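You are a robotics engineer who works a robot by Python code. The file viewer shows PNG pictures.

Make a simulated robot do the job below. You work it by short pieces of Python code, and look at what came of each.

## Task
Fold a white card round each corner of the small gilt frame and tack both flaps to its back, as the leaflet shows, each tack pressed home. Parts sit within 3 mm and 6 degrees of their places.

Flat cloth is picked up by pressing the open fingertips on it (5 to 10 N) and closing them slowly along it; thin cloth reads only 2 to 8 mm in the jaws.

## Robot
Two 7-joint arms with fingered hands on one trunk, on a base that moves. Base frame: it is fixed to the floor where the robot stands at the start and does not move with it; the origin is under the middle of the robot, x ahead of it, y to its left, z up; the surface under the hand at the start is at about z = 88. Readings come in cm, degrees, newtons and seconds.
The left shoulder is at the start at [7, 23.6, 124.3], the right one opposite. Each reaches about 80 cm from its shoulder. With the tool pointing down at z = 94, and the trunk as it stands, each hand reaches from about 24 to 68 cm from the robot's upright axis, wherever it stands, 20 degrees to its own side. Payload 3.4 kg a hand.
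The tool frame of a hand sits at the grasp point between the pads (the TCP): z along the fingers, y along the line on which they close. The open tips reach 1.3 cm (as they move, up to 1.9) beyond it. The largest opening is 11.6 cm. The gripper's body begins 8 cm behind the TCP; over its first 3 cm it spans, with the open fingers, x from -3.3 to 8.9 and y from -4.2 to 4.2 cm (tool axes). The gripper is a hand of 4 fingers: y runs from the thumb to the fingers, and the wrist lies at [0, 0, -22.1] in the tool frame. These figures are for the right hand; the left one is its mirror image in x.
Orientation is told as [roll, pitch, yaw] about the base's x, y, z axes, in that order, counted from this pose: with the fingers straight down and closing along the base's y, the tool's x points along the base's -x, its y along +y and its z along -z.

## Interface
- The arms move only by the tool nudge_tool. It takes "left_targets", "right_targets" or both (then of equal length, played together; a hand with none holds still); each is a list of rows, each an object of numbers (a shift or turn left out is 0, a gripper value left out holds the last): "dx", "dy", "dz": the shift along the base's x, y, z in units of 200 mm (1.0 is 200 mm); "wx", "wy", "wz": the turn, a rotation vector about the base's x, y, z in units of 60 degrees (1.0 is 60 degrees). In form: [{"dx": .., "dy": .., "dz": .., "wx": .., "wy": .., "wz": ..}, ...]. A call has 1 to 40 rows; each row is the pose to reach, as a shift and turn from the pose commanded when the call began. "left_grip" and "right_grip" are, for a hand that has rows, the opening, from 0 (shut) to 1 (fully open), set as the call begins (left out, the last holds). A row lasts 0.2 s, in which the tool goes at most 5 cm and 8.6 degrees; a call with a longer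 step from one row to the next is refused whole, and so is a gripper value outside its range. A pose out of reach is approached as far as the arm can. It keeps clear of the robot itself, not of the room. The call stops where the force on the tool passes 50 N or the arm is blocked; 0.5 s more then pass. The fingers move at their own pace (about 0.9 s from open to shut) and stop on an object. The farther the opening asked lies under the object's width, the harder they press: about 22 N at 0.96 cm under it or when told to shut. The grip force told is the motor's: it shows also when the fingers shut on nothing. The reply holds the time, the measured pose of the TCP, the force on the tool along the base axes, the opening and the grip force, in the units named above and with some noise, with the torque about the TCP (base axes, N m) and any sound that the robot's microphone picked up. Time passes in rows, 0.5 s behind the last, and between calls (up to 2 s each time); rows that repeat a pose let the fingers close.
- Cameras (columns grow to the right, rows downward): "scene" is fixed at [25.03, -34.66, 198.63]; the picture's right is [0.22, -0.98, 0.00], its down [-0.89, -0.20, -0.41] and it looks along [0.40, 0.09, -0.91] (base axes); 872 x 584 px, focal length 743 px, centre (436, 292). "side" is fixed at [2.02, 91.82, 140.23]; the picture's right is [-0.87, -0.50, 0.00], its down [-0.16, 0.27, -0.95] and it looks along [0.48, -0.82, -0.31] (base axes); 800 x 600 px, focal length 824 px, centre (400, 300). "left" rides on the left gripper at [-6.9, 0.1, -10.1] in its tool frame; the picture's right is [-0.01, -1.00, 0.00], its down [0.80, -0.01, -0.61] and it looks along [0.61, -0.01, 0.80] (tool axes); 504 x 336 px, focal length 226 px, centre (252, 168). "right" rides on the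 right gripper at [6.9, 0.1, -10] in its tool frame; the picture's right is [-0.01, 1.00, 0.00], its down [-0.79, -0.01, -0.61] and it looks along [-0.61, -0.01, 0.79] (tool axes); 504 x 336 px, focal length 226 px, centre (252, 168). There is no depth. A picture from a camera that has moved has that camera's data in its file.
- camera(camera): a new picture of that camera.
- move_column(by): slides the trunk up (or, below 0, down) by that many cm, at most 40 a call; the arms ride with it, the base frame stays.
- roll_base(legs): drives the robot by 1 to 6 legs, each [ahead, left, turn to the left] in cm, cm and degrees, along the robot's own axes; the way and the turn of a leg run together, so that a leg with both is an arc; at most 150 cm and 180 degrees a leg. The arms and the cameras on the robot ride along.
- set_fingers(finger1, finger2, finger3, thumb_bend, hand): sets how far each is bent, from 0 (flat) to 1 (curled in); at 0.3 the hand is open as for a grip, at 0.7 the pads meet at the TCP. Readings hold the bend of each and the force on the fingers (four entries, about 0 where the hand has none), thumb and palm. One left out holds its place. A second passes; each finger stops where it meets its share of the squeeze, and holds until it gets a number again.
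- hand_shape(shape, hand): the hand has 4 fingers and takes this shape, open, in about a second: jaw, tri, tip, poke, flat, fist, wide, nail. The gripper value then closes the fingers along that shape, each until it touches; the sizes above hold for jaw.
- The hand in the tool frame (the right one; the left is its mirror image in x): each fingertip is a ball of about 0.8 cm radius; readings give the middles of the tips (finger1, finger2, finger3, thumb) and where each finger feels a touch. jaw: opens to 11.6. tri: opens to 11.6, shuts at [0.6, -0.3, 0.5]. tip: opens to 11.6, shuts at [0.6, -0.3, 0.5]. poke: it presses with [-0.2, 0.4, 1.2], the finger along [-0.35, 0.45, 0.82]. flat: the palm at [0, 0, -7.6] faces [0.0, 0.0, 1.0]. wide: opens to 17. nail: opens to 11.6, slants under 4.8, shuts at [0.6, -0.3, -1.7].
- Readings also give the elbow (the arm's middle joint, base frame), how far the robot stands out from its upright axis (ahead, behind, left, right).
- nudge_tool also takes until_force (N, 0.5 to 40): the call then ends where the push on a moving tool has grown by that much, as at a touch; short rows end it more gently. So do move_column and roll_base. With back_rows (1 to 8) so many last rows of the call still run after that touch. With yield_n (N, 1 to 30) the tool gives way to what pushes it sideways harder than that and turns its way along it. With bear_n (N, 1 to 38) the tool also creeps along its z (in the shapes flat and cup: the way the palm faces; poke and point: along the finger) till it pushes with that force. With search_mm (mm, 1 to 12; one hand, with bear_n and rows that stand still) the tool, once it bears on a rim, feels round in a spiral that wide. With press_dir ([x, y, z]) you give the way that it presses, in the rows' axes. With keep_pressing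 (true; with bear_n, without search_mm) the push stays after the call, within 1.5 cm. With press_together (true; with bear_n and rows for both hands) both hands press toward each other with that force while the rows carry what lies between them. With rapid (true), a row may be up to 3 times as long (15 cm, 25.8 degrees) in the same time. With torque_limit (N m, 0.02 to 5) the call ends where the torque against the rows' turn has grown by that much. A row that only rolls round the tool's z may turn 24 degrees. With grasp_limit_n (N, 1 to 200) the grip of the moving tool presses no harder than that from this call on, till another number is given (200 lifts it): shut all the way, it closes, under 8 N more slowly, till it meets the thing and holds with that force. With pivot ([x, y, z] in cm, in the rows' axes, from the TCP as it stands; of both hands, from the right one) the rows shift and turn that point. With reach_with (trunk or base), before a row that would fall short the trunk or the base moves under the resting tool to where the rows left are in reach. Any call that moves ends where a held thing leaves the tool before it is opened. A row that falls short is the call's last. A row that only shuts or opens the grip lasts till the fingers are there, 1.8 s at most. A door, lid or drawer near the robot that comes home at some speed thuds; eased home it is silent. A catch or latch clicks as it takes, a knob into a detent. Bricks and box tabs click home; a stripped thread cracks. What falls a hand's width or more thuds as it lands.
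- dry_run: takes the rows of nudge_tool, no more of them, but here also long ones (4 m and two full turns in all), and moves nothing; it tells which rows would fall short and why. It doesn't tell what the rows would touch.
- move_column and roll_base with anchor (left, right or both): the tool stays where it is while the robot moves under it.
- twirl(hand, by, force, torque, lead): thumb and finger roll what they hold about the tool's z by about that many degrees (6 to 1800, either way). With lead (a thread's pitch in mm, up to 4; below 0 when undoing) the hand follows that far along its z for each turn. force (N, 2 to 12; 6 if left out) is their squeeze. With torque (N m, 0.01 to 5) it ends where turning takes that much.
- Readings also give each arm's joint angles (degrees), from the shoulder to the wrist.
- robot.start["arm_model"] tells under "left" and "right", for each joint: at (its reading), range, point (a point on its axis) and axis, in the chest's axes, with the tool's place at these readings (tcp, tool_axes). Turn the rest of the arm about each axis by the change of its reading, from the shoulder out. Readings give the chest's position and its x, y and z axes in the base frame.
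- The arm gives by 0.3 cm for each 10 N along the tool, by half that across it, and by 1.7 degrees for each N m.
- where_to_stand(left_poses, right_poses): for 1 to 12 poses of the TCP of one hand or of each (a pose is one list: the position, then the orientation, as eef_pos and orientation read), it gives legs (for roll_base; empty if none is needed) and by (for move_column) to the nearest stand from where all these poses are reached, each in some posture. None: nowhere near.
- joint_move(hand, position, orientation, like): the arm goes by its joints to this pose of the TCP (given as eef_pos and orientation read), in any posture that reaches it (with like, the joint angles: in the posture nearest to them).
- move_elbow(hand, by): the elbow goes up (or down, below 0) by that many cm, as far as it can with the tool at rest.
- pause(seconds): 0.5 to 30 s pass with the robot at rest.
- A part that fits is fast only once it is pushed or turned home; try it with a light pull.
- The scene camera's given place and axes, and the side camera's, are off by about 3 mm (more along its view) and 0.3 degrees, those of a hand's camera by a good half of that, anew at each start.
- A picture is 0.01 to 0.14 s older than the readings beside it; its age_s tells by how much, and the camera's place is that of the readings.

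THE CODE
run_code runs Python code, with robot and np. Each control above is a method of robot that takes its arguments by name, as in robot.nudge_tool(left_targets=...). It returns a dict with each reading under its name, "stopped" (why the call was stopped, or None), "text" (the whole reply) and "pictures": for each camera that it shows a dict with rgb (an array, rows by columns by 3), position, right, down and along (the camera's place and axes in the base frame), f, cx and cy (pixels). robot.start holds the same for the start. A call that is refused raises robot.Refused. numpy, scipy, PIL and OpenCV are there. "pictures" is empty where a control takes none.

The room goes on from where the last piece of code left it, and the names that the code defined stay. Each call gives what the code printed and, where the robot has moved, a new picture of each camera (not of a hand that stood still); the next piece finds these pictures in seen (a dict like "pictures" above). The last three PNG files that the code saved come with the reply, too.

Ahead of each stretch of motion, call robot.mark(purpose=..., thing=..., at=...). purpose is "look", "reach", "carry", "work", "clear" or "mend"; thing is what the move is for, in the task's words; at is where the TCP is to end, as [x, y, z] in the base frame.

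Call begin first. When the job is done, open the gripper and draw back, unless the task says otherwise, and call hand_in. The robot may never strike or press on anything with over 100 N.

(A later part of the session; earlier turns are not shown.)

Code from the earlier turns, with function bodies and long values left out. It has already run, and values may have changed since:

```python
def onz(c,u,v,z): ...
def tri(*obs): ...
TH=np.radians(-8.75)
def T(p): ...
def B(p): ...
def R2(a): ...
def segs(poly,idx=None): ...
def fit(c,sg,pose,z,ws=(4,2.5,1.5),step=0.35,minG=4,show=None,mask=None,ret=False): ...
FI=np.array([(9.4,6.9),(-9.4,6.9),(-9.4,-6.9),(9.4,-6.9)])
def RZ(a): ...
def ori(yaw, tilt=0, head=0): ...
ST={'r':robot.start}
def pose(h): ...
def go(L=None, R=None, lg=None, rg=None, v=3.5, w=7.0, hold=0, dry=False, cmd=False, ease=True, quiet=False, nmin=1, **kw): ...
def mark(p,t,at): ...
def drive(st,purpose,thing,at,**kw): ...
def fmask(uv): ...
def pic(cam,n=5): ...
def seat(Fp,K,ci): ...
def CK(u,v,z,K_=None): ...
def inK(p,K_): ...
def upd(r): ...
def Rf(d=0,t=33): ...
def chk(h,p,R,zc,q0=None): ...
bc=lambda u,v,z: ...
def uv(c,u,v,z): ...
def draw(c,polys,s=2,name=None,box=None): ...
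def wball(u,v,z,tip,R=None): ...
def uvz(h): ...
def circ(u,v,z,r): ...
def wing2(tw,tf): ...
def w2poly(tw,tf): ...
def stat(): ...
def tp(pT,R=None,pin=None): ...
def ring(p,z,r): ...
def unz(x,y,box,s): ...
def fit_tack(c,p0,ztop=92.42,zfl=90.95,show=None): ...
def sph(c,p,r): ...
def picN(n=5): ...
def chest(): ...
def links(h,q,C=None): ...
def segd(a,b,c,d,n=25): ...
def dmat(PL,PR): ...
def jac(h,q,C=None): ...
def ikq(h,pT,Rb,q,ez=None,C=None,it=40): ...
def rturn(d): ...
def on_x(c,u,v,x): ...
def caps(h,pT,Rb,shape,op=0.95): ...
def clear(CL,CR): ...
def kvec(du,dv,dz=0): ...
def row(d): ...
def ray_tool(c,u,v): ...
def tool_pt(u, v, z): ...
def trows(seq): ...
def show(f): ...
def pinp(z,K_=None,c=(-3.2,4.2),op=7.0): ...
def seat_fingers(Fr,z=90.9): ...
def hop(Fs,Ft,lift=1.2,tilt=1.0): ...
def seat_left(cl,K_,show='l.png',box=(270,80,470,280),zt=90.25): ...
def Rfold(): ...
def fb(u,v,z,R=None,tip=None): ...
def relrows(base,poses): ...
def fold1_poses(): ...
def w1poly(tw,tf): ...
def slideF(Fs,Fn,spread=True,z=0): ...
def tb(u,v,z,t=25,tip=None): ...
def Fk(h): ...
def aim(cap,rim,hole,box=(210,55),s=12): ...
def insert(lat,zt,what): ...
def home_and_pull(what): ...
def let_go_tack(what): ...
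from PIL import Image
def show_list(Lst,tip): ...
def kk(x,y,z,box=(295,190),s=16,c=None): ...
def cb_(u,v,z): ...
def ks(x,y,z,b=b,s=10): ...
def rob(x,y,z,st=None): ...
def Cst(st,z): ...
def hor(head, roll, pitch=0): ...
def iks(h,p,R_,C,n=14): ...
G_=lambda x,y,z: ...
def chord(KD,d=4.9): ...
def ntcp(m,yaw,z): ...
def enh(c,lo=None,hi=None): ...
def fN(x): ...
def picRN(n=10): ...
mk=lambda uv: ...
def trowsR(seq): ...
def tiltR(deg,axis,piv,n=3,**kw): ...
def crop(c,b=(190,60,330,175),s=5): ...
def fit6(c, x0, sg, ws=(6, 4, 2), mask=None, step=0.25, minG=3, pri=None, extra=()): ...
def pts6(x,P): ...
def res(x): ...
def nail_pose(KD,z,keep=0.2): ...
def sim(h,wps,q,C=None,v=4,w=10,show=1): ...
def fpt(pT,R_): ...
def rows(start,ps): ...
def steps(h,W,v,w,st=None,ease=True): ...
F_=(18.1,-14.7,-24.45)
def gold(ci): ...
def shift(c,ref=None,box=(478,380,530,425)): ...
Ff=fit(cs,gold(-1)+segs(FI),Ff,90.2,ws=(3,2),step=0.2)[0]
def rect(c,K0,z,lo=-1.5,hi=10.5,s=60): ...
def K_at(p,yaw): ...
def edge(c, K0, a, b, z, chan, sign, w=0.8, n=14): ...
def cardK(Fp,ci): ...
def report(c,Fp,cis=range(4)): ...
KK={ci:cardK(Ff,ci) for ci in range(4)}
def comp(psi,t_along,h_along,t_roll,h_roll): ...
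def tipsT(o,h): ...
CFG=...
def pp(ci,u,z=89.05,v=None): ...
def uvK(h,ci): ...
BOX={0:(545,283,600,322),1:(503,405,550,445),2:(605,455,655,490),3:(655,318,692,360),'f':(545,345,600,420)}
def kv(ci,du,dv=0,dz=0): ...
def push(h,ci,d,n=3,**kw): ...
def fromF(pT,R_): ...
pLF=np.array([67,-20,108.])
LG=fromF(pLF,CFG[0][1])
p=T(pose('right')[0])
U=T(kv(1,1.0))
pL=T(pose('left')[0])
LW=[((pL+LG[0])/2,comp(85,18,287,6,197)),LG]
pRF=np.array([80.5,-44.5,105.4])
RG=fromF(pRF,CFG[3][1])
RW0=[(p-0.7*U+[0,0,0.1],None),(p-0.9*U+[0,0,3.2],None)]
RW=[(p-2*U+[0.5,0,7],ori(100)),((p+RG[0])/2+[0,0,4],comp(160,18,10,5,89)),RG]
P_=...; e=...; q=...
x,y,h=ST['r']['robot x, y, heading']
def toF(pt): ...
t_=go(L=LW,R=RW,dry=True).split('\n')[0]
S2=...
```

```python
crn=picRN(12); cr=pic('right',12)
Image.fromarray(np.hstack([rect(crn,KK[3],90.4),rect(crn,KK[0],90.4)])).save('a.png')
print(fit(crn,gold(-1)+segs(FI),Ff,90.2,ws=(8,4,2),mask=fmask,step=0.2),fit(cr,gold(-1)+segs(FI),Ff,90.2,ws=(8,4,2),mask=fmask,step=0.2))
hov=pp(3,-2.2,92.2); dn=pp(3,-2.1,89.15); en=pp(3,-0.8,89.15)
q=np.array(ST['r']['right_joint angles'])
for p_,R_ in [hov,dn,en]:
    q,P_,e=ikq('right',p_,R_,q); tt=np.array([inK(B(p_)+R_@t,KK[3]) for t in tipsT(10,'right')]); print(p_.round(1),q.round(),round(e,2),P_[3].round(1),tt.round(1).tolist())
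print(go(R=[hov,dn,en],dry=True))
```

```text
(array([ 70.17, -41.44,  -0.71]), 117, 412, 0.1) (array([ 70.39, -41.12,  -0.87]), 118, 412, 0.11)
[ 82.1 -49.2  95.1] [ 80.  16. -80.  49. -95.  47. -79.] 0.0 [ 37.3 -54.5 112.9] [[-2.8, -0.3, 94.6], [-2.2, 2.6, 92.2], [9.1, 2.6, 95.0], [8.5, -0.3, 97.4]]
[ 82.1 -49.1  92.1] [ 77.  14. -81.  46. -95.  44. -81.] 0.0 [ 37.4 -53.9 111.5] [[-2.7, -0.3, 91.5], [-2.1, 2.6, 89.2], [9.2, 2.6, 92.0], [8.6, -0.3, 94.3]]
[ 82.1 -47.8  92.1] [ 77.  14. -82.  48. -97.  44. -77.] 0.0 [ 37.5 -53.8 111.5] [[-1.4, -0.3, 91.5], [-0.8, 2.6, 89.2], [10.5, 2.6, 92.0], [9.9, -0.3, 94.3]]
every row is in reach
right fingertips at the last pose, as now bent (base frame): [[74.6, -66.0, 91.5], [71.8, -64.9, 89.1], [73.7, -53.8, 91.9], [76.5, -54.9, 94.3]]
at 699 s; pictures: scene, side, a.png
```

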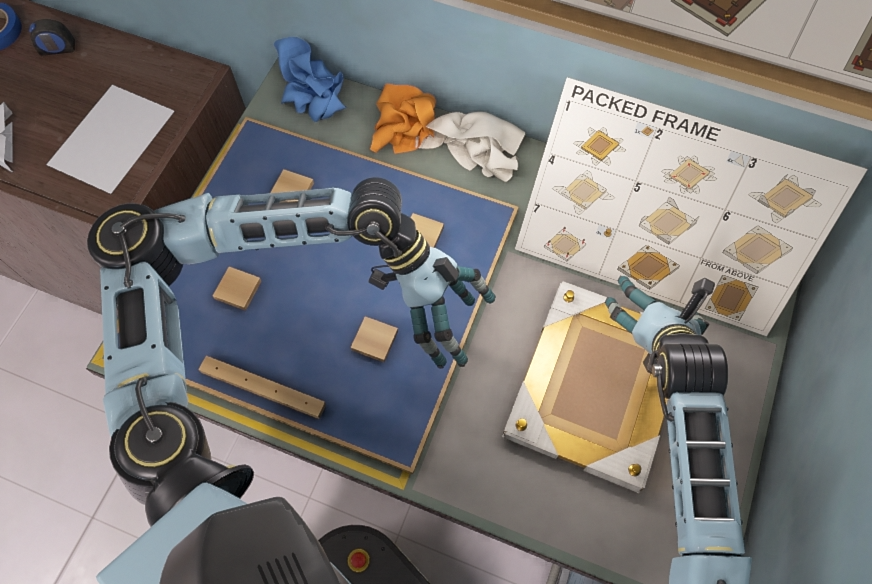

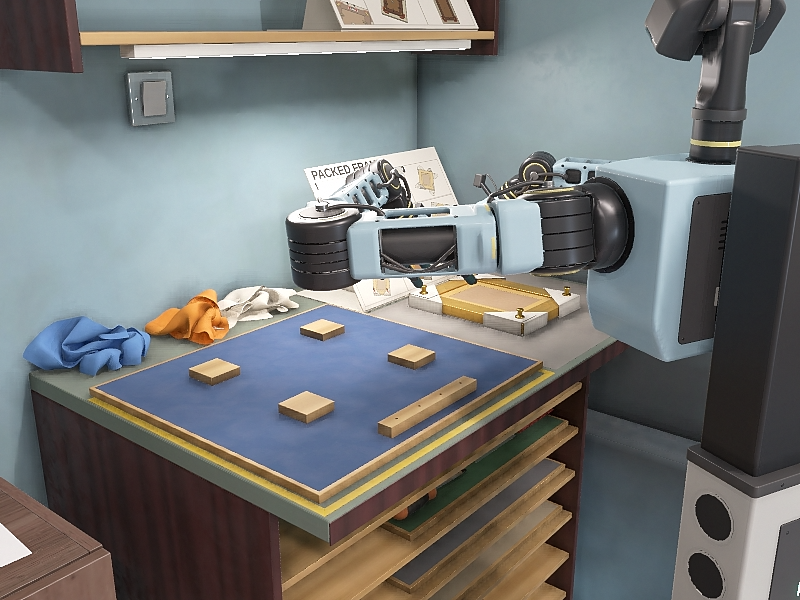

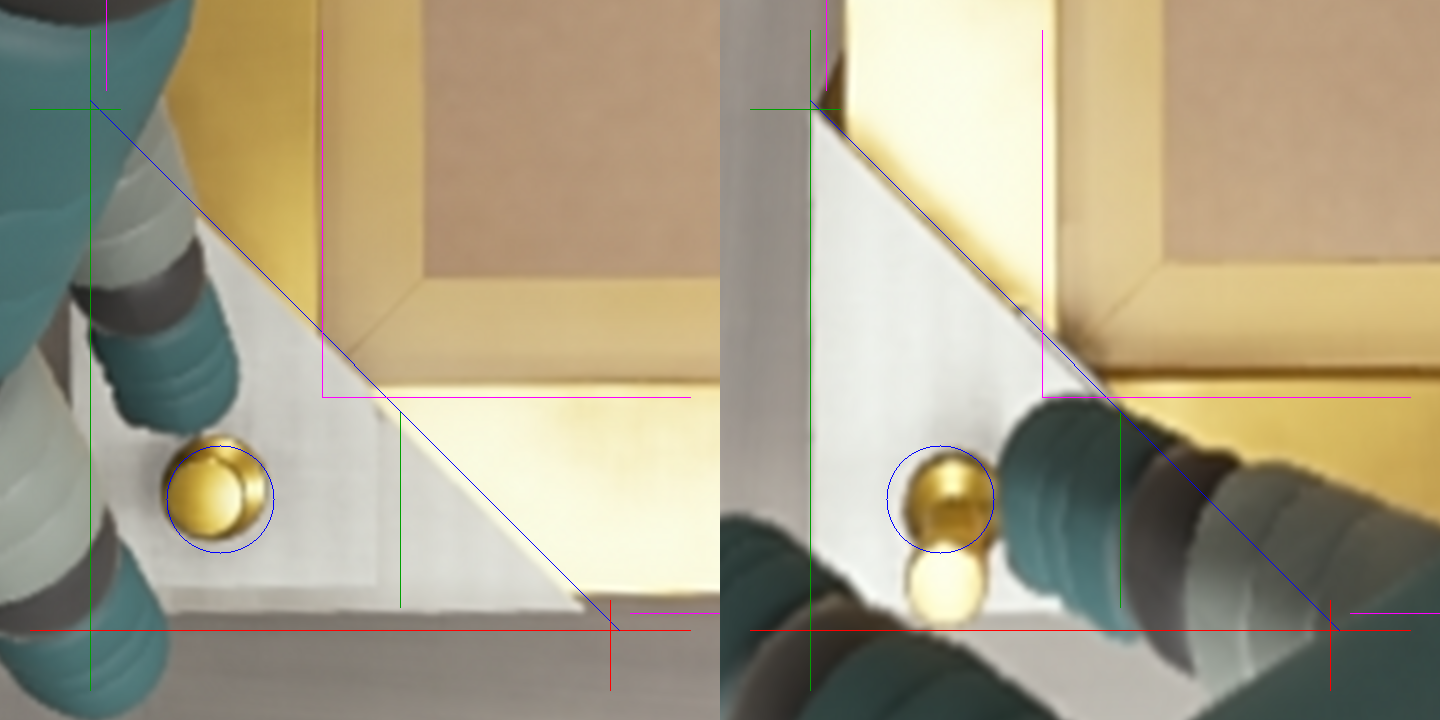

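```python
mark('mend','third white card',dn[0])
go(R=[hov],v=2.0,quiet=True); stat(); print(uvK('right',3))
if ST['r']['stopped'] is None and uvK('right',3)[1,0]<-1.7:
    go(R=[dn],v=0.8,until_force=3,quiet=True); stat(); print(uvK('right',3))
crn=picRN(12); Image.fromarray(rect(crn,KK[3],90.4,lo=-3,hi=10,s=80)).save('a.png'); S3=pic('scene',12)
```

```text
stopped: None | FL [-0.1, -0.5, 0.4] FR [0.1, 0.6, 0.0] | w 10.08 10.1 | clock 700.4
[[-2.81 -0.33 94.47]
 [-2.19  2.54 92.19]
 [ 9.06  2.61 95.12]
 [ 8.44 -0.34 97.4 ]]
stopped: None | FL [-0.1, -0.3, 0.4] FR [-0.3, -0.7, 0.1] | w 10.08 10.1 | clock 702.3
[[-2.79 -0.29 91.4 ]
 [-2.16  2.58 89.11]
 [ 9.12  2.55 91.91]
 [ 8.5  -0.39 94.2 ]]
at 702 s; pictures: scene, right, side, a.png
```

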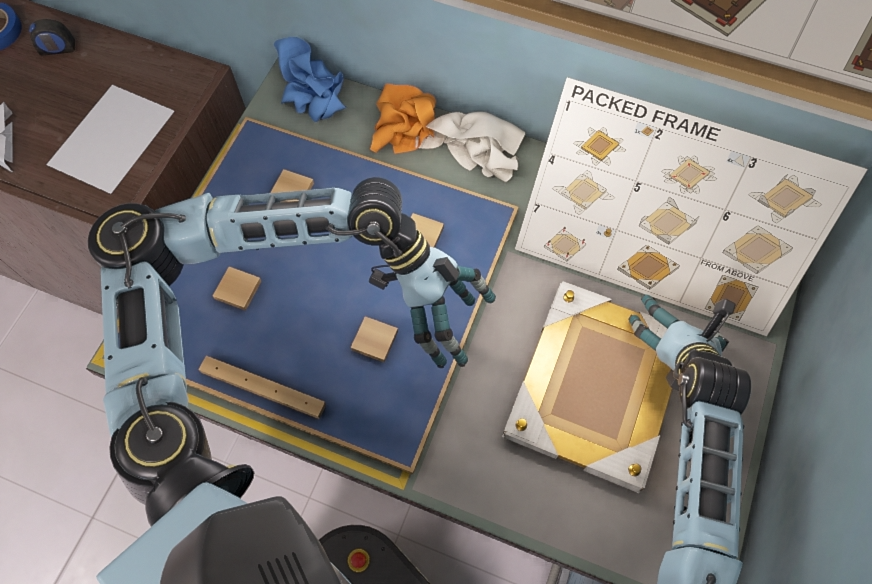

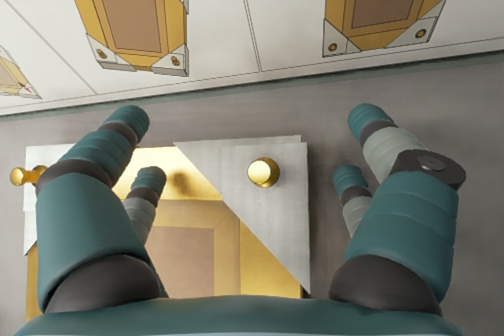

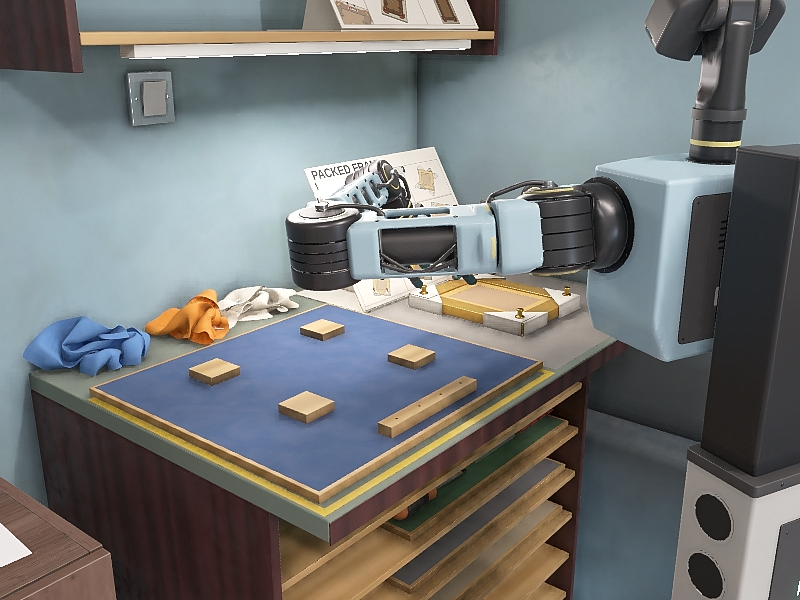

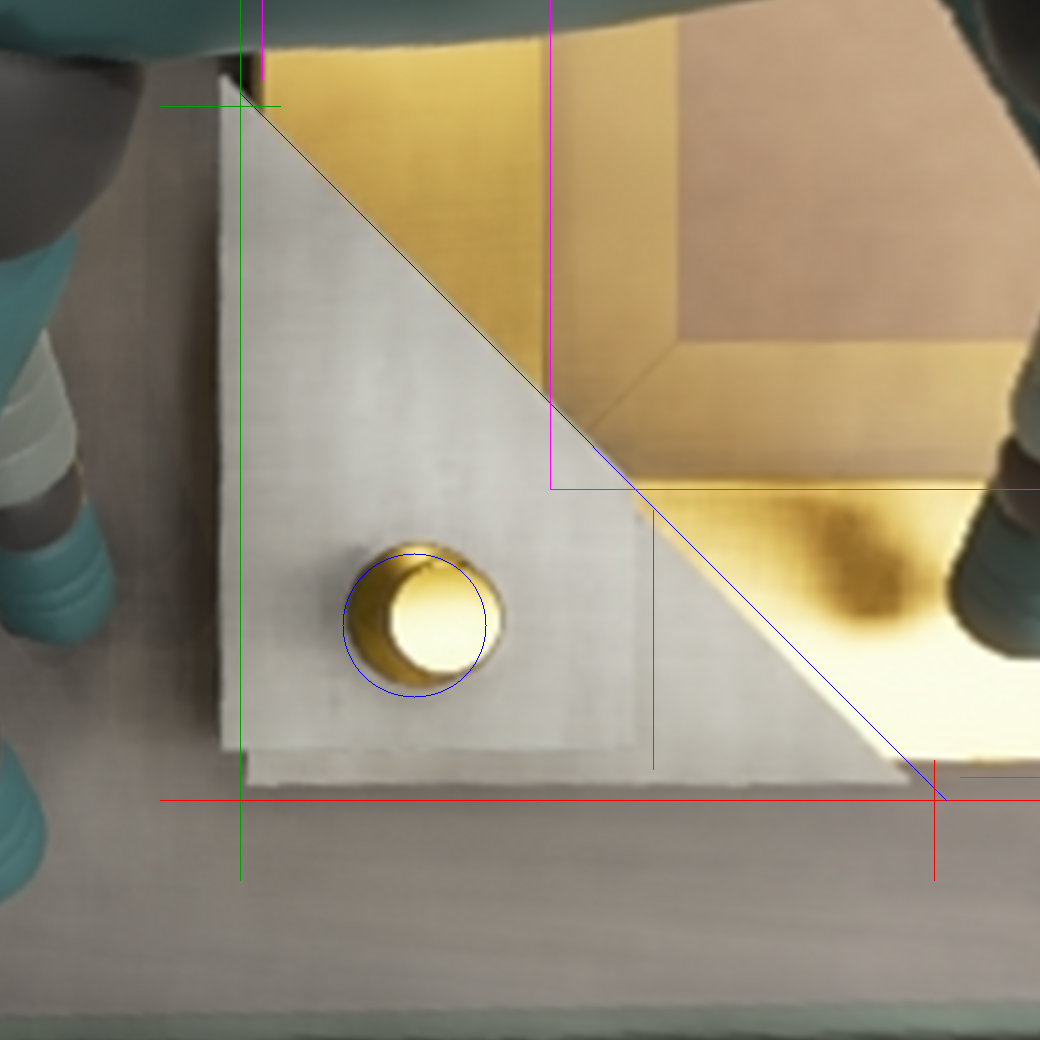

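```python
push('right',3,1.65,5,until_force=4); print(ST['r'].get('right_touch'),ST['r']['right_finger forces'])
crn=picRN(12); Image.fromarray(rect(crn,KK[3],90.4,lo=-3,hi=10,s=80)).save('a.png')
c_=pic('scene',12); print({k:shift(c_,S3,BOX[k]) for k in (0,1,2)})
```

```text
stopped: None | FL [-1.3, -0.4, -0.7] FR [-0.8, -0.6, 0.2] | w 10.08 10.11 | clock 703.8
[[-1.13 -0.3  91.43]
 [-0.63  2.74 89.21]
 [10.78  2.52 91.94]
 [10.16 -0.43 94.22]]
[None, [-1.98, 5.19, 0.62], None, None] [0.0, 0.6, 0.0, 0.0, 0.1, 0.1]
{0: array([-0.  ,  0.01], dtype=float32), 1: array([ 0.  , -0.01], dtype=float32), 2: array([-0.04, -0.05], dtype=float32)}
at 704 s; pictures: scene, right, side, a.png
```

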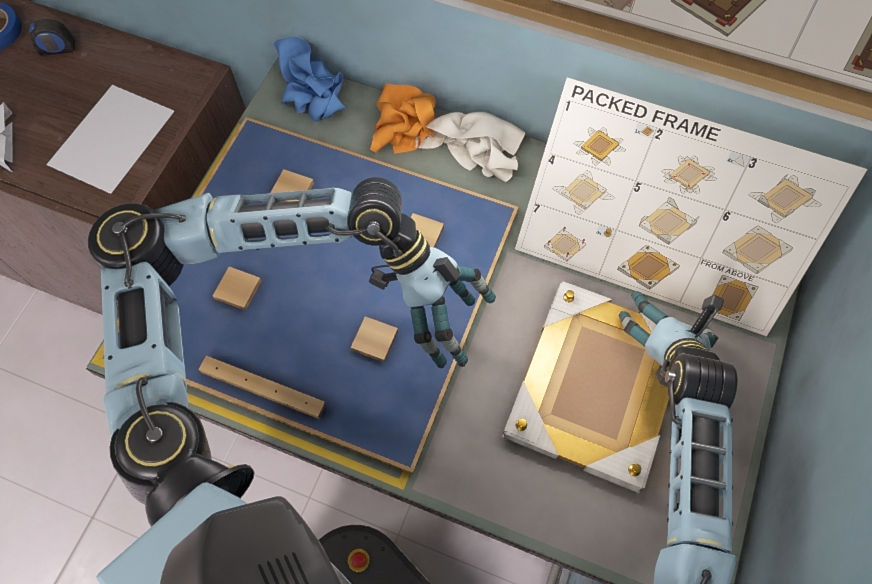

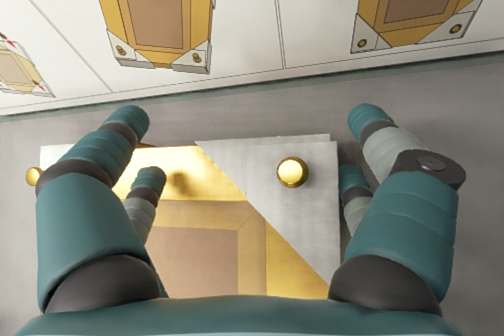

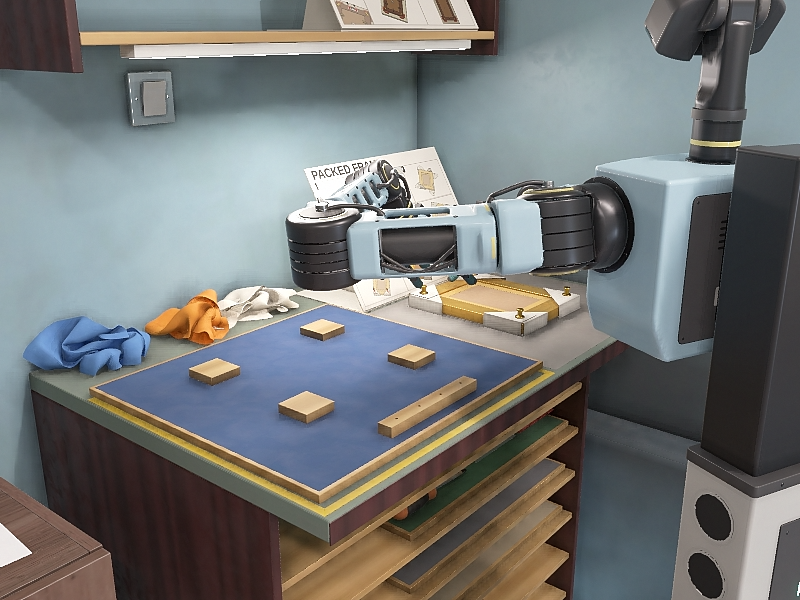

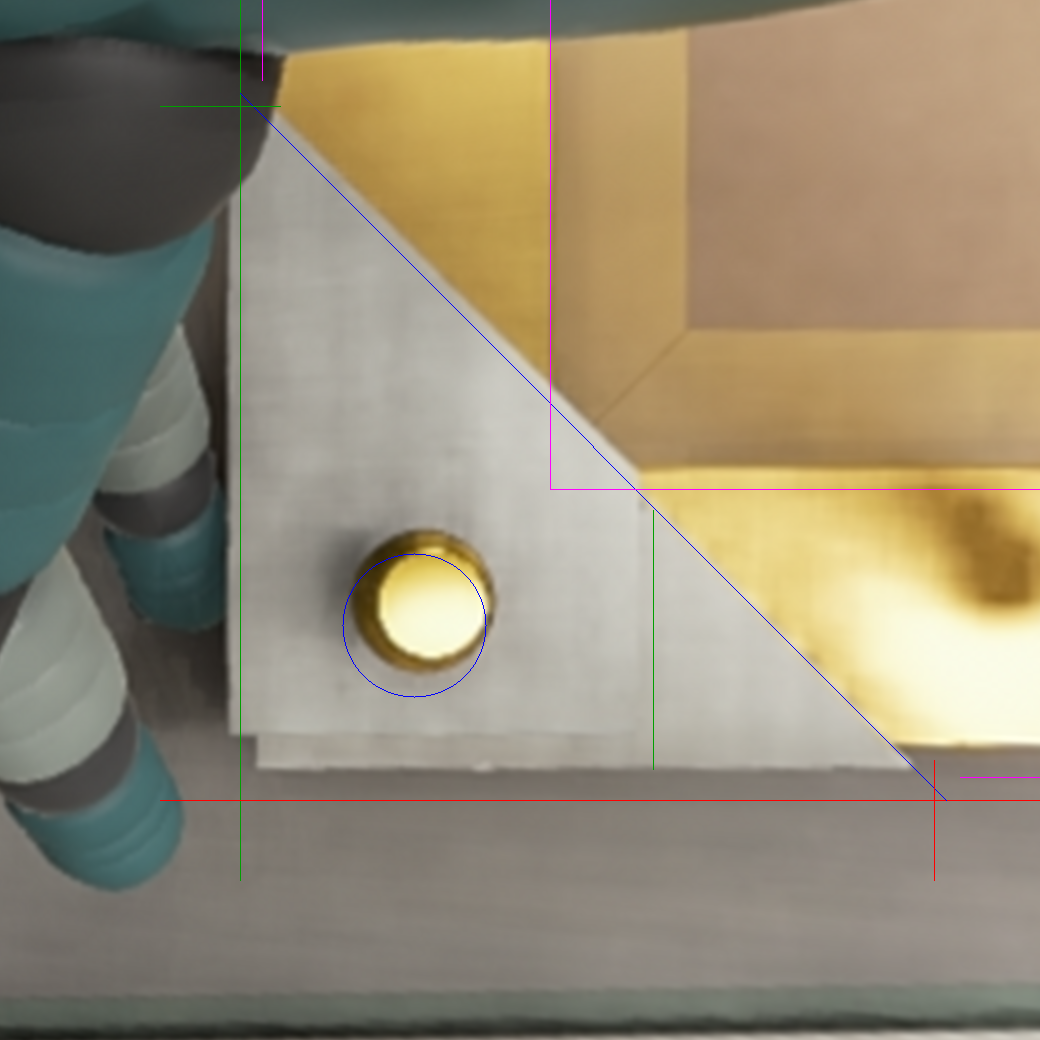

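```python
push('right',3,0.35,2,until_force=4); print(ST['r'].get('right_touch'),ST['r']['right_finger forces'],ST['r']['right_fingertips'])
crn=picRN(12); Image.fromarray(rect(crn,KK[3],90.4,lo=-3,hi=10,s=80)).save('a.png')
c_=pic('scene',12); print({k:shift(c_,S3,BOX[k]) for k in (0,1,2)})
```

```text
stopped: None | FL [0.3, 1.1, 0.0] FR [0.4, -0.1, -0.1] | w 10.08 10.14 | clock 705.0
[[-1.03 -0.22 91.4 ]
 [-0.55  2.75 89.05]
 [10.87  2.62 91.89]
 [10.26 -0.33 94.18]]
[None, [-2.02, 5.21, 0.61], None, None] [0.0, 1.3, 0.0, 0.1, 0.0, 0.0] [[1.82, 5.79, 0.55], [-1.99, 5.89, 0.48], [-1.9, -5.88, 0.48], [1.88, -5.84, 0.56]]
{0: array([-0.19,  0.01], dtype=float32), 1: array([-0.09,  0.07], dtype=float32), 2: array([-0.08, -0.08], dtype=float32)}
at 705 s; pictures: scene, right, side, a.png
```

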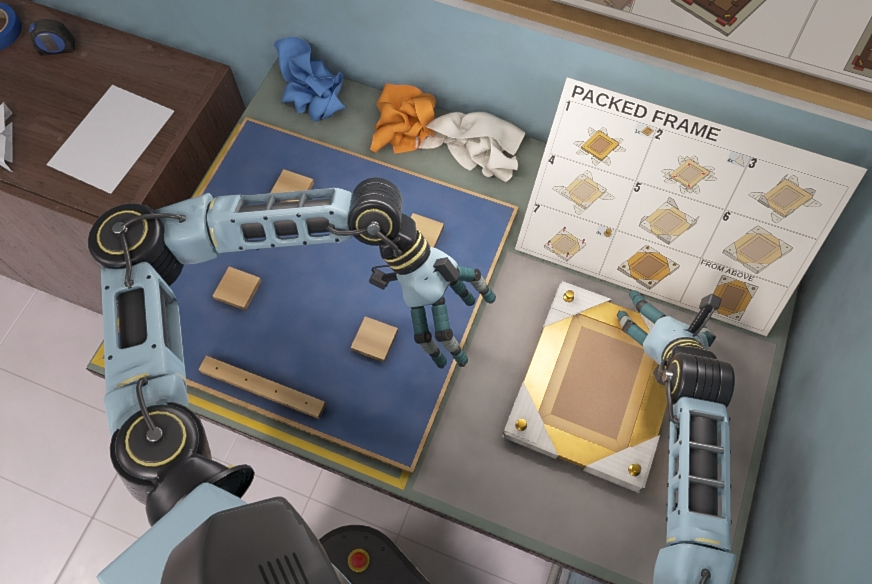

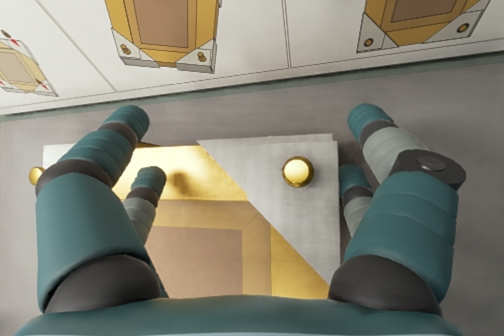

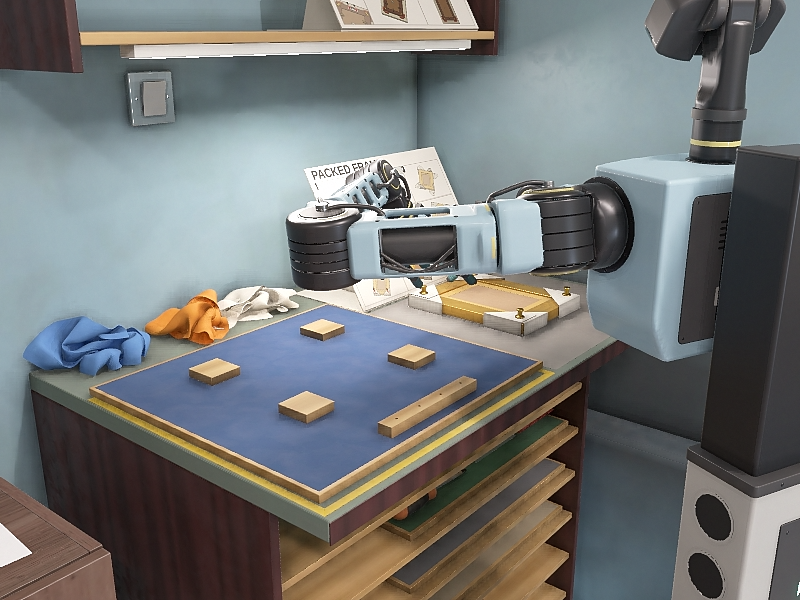

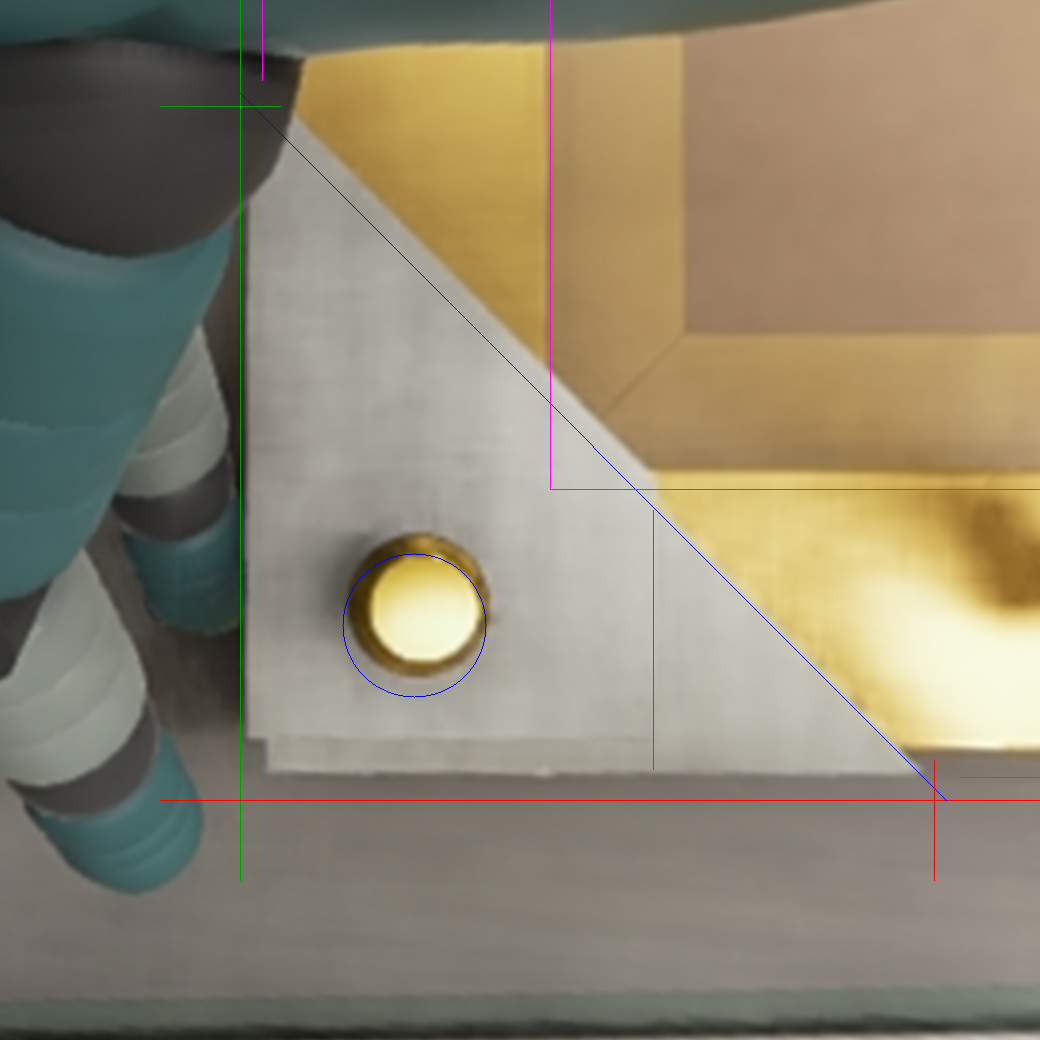

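```python
push('right',3,0.09,1); print(ST['r']['right_finger forces'])
crn=picRN(12); a=rect(crn,KK[3],90.4,lo=-3,hi=10,s=80); Image.fromarray(a).save('a.png')
c_=pic('scene',12); print({k:shift(c_,S3,BOX[k]) for k in (0,1,2)})
p=T(pose('right')[0]); U=T(kv(3,1.0))
RW0=[(p-0.8*U+[0,0,0.1],None),(p-1.0*U+[0,0,3.0],None),(p-0.8*U+[-0.5,0,6.0],None)]
mark('clear','third white card',RW0[-1][0])
go(R=RW0,v=1.5,quiet=True); stat()
crn=picRN(12); Image.fromarray(rect(crn,KK[3],90.4,lo=-3,hi=10,s=80)).save('b.png')
```

```text
stopped: None | FL [0.2, 0.4, -0.2] FR [0.0, -1.4, 0.0] | w 10.08 10.07 | clock 705.7
[[-0.74 -0.32 91.38]
 [-0.21  2.66 89.13]
 [11.17  2.49 91.87]
 [10.55 -0.45 94.16]]
[0.0, 1.7, 0.0, 0.0, 0.0, 0.0]
{0: array([-0.81, -0.1 ], dtype=float32), 1: array([-0.37,  0.25], dtype=float32), 2: array([-0.14, -0.23], dtype=float32)}
stopped: None | FL [-0.5, -0.3, -0.1] FR [0.5, 0.5, 0.5] | w 10.08 10.16 | clock 707.4
at 707 s; pictures: scene, right, side, a.png, b.png
```

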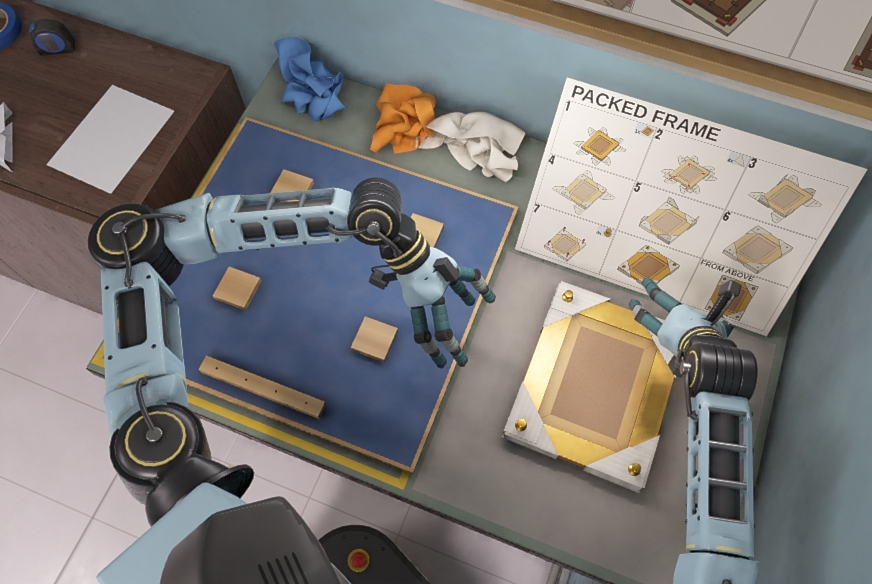

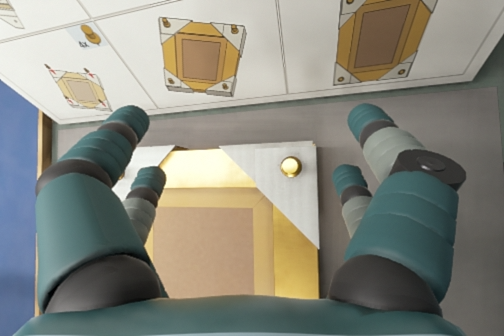

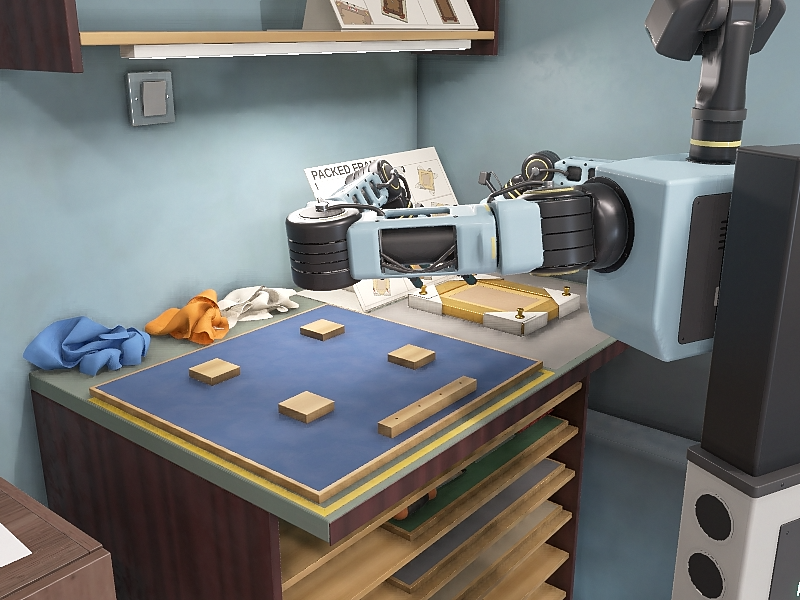

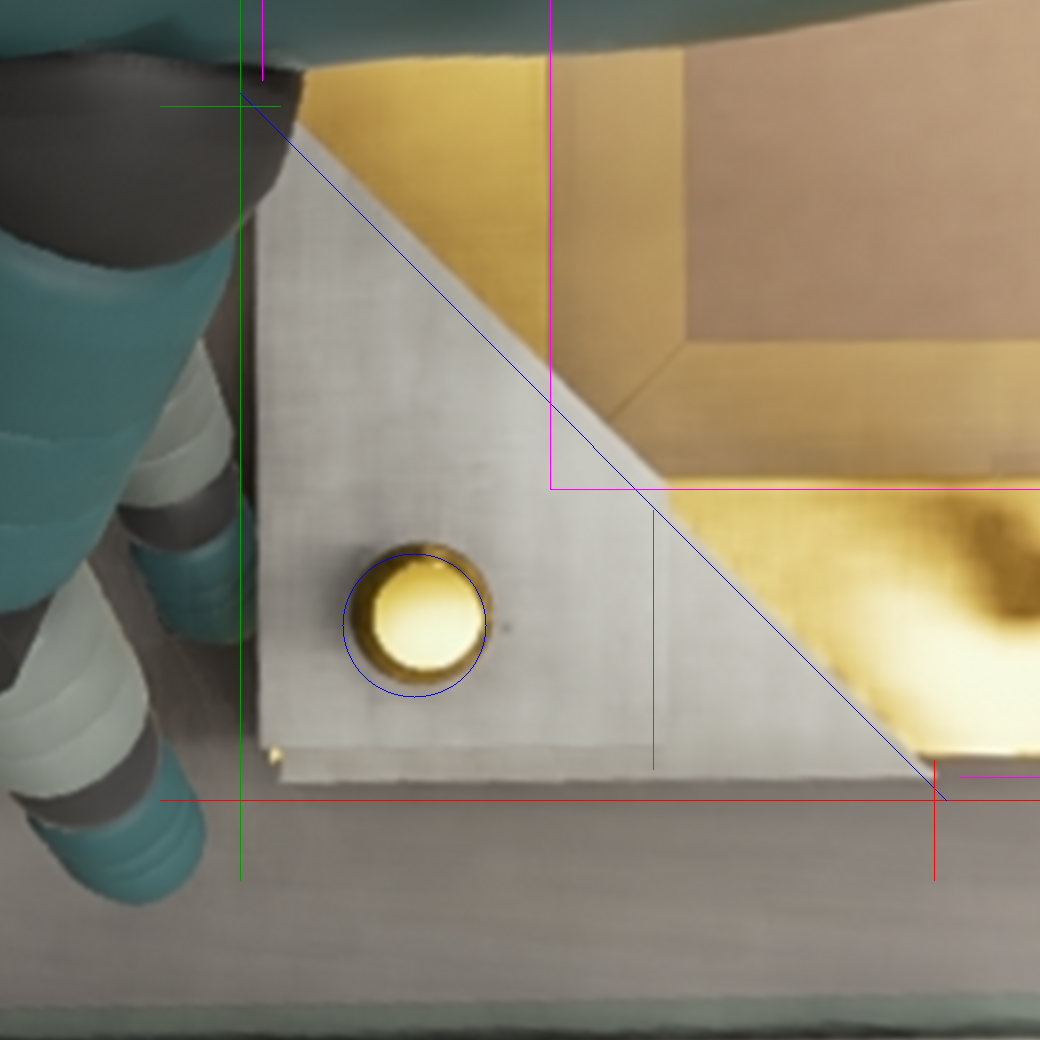

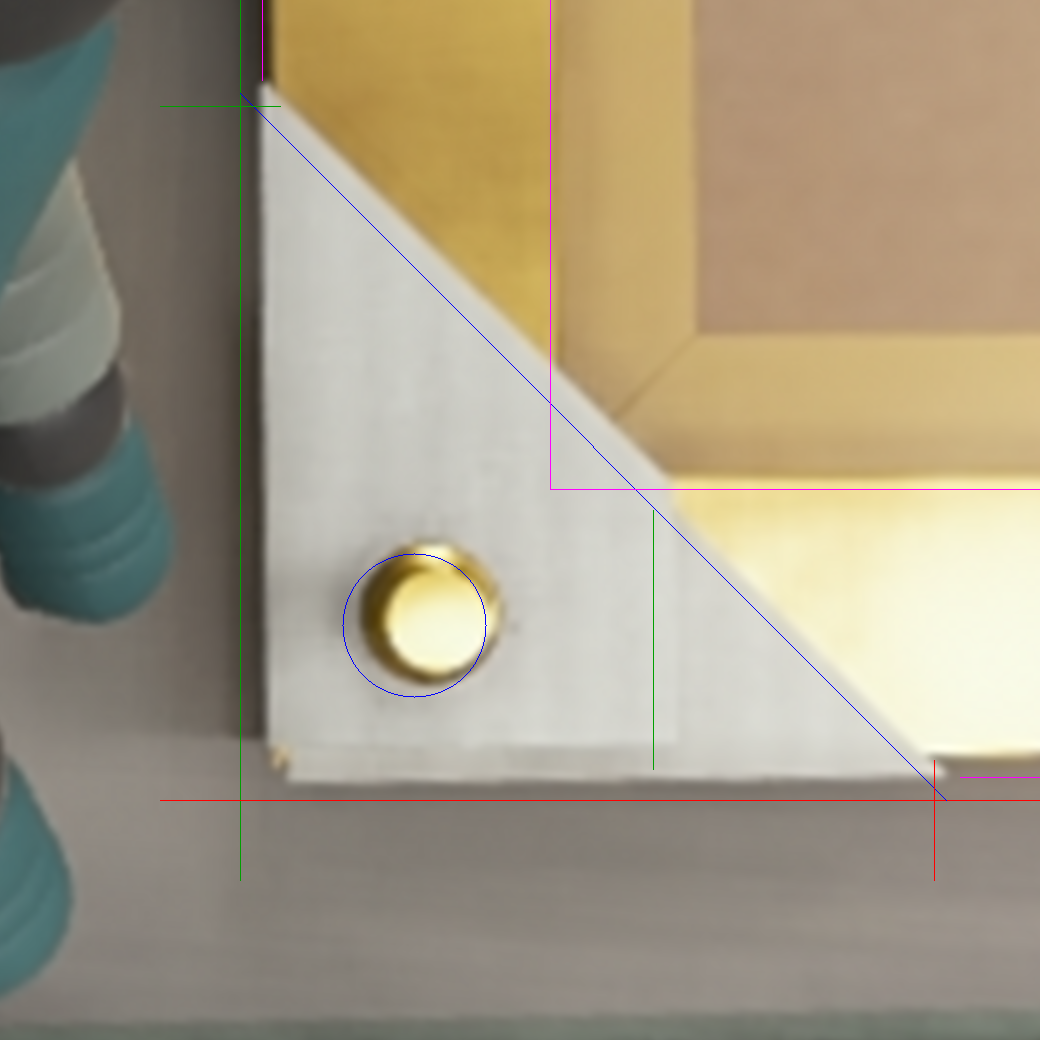

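```python
S4=pic('scene',16); cd=pic('side',8)
mk=lambda uv:(uv[:,0]<628+0.33*(uv[:,1]-310))
Ff2=fit(S4,gold(-1)+segs(FI),Ff,90.2,ws=(3,2),step=0.2,mask=mk); print(Ff2, fit(S2,gold(-1)+segs(FI),Ff,90.2,ws=(3,2),step=0.2,mask=mk),fit(S2,gold(-1)+segs(FI),Ff,90.2,ws=(3,2),step=0.2))
Ff2=Ff+Ff2[0]-fit(S2,gold(-1)+segs(FI),Ff,90.2,ws=(3,2),step=0.2,mask=mk)[0]; print(Ff2)
KK={ci:cardK(Ff2,ci) for ci in range(4)}
Image.fromarray(np.hstack([rect(S4,KK[1],90.4),rect(S4,KK[2],90.4)])).save('b.png'); Image.fromarray(rect(S4,KK[0],90.4)).save('a.png')
tl,e1=tri((S4,567,78),(cd,304,168)); bl,e2=tri((S4,516,249),(cd,365,311)); br=onz(S4,768,335,88.0); print(T(tl),T(bl),T(br),e1,e2)
tl,bl,br=T(tl),T(bl),T(br); nL=np.cross(br-bl,tl-bl); nL/=np.linalg.norm(nL); nL*=-np.sign(nL[0]); print(nL)
w0=pp(0,-1.2,95.5); hov=pp(0,-2.0,92.2); dn=pp(0,-1.9,89.15); en=pp(0,-0.3,89.15)
q=np.array(ST['r']['left_joint angles']); pR,RR=pose('right'); CR_=caps('right',T(pR),RR,'jaw',5.8)
for p_,R_ in [w0,hov,dn,en]:
    q,P_,e=ikq('left',p_,R_,q); cp=caps('left',p_,R_,'jaw',5.8); dl=min(((min((a-bl)@nL,(b_-bl)@nL)-r_),n_) for a,b_,r_,n_ in cp); zl=min((min(a[2],b_[2])-r_,n_) for a,b_,r_,n_ in cp if n_!='f')
    print(p_.round(1),q.round(),round(e,2),'leaflet',round(dl[0],1),dl[1],'wrist',round((P_[5]-bl)@nL,1),'low',round(zl[0],1),zl[1],clear(cp,CR_))
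print(go(L=[w0,hov,dn,en],dry=True))
```

```text
(array([ 70.37, -41.12,  -0.62]), 331, 412, 0.3) (array([ 70.37, -41.27,  -0.68]), 327, 412, 0.32) (array([ 70.38, -41.29,  -0.92]), 399, 412, 0.39)
[ 70.35 -41.14  -0.88]
[102.8  -21.9  114.68] [ 87.87 -22.1   88.58] [ 88.29 -64.36  88.  ] [0.11, 0.11] [0.0, 0.0]
[-0.87 -0.02  0.5 ]
[ 79.7 -34.2  98.4] [ 82.  23. -77.  48. -65.  72.  47.] 0.0 leaflet 5.0 f wrist 16.4 low 99.8 cam (np.float64(5.0), 'f', 'f')
[ 80.5 -34.3  95.1] [ 80.  20. -77.  41. -65.  71.  42.] 0.0 leaflet 2.7 f wrist 14.0 low 96.5 cam (np.float64(5.4), 'f', 'f')
[ 80.4 -34.3  92.1] [ 77.  19. -77.  39. -65.  69.  39.] 0.0 leaflet 1.2 f wrist 12.6 low 93.5 cam (np.float64(6.9), 'f', 'f')
[ 78.8 -34.2  92.1] [ 76.  24. -78.  49. -66.  66.  44.] 0.0 leaflet 2.6 f wrist 14.0 low 93.5 cam (np.float64(7.6), 'f', 'f')
every row is in reach
left fingertips at the last pose, as now bent (base frame): [[66.9, -43.8, 92.0], [67.0, -46.8, 94.4], [78.0, -48.7, 91.6], [77.9, -45.7, 89.3]]
at 707 s; pictures: scene, side, b.png, a.png
```

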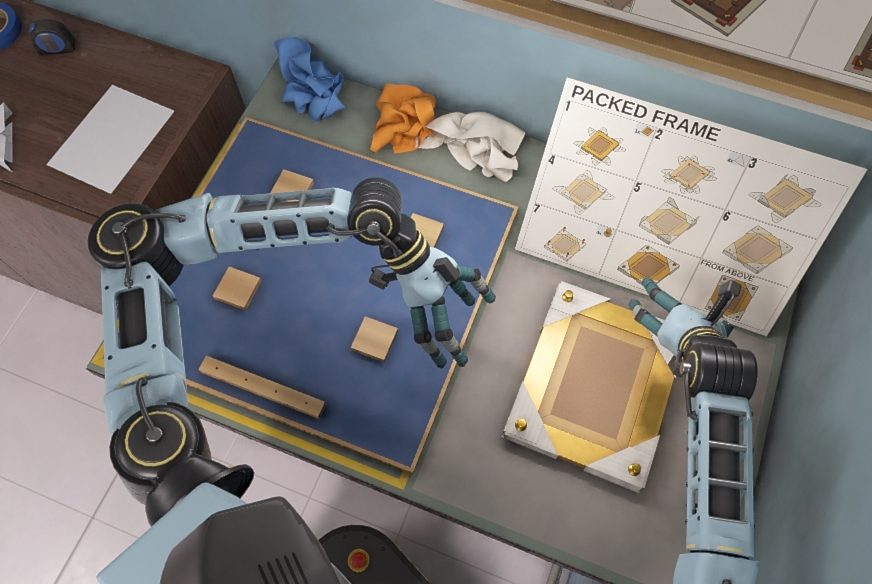

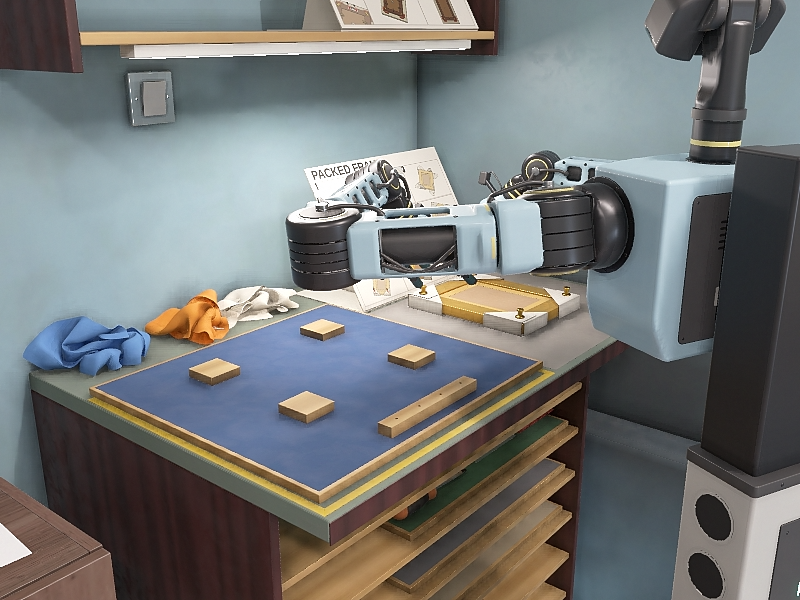

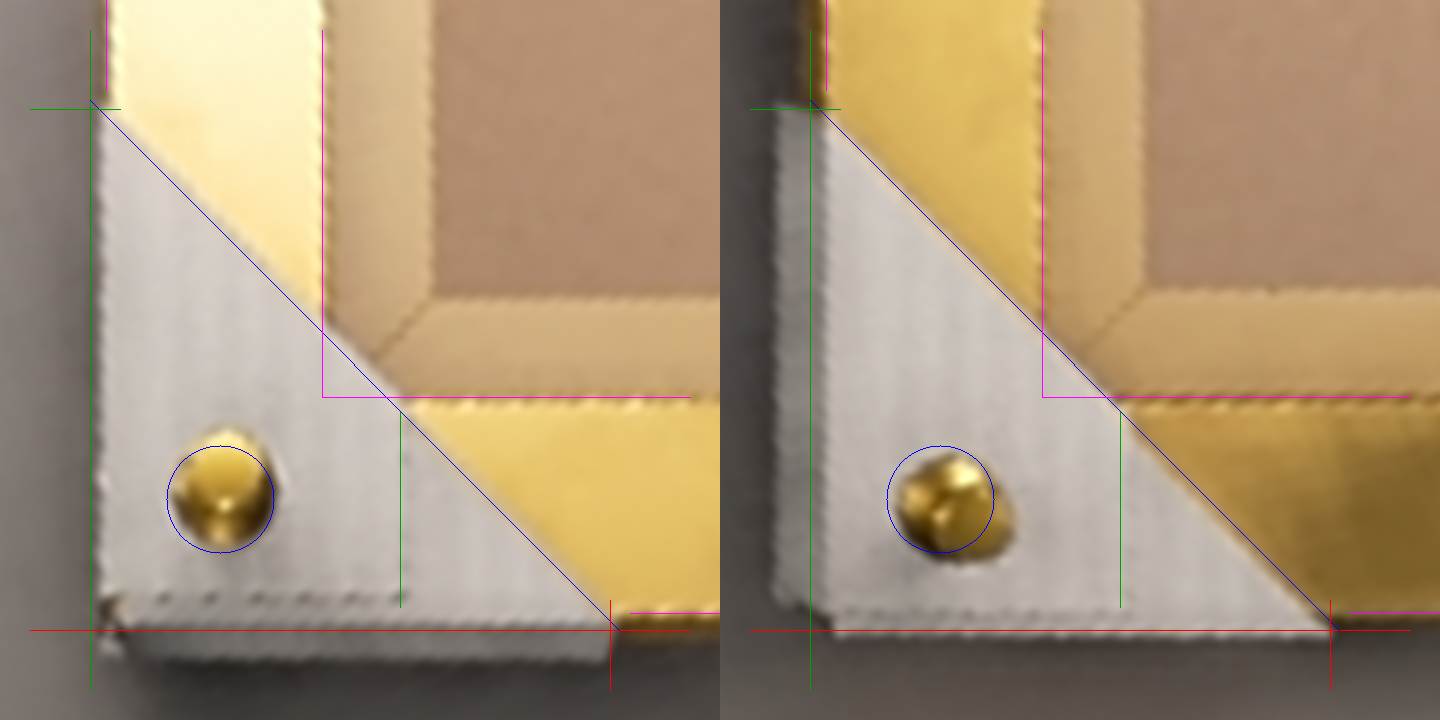

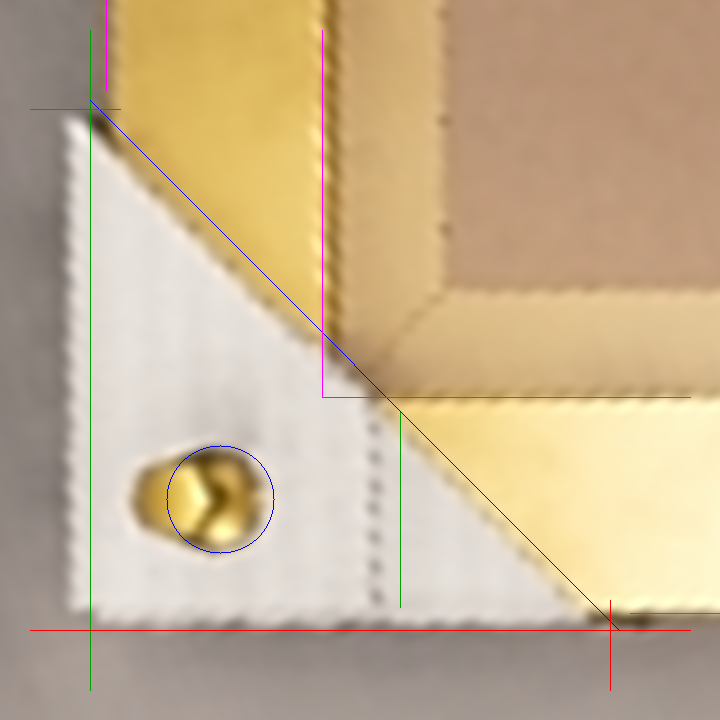

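```python
hov=pp(0,-1.8,92.2); dn=pp(0,-1.8,89.15)
mark('mend','second white card',dn[0])
go(L=[w0,hov],v=3.0,quiet=True); stat(); print(uvK('left',0))
cn=picN(12); cl=pic('left',12)
K0=KK[0]
pl=[([CK(0.39,-0.18,88.05,K0),CK(0.39,-0.18,90.4,K0),CK(8.68,-0.18,90.4,K0),CK(8.68,-0.18,88.05,K0),CK(0.39,-0.18,88.05,K0)],(255,0,0)),([CK(2.18,2.18,90.5,K0),CK(2.18,2.18,92.5,K0)],(0,0,255)),([CK(9,0.28,90.2,K0),CK(17,0.28,90.2,K0)],(255,0,255)),([CK(2.18+0.9*np.cos(t),2.18+0.9*np.sin(t),90.6,K0) for t in np.linspace(0,6.29,24)],(0,0,255))]
draw(cn,pl,4,'a.png',(100,0,420,170))
```

```text
stopped: None | FL [0.0, -0.1, 0.6] FR [0.0, -0.7, -0.5] | w 10.13 10.16 | clock 710.9
[[ 9.37  2.81 95.09]
 [ 8.74  5.73 97.42]
 [-2.46  5.66 94.8 ]
 [-1.76  2.78 92.43]]
at 711 s; pictures: scene, left, side, a.png
```

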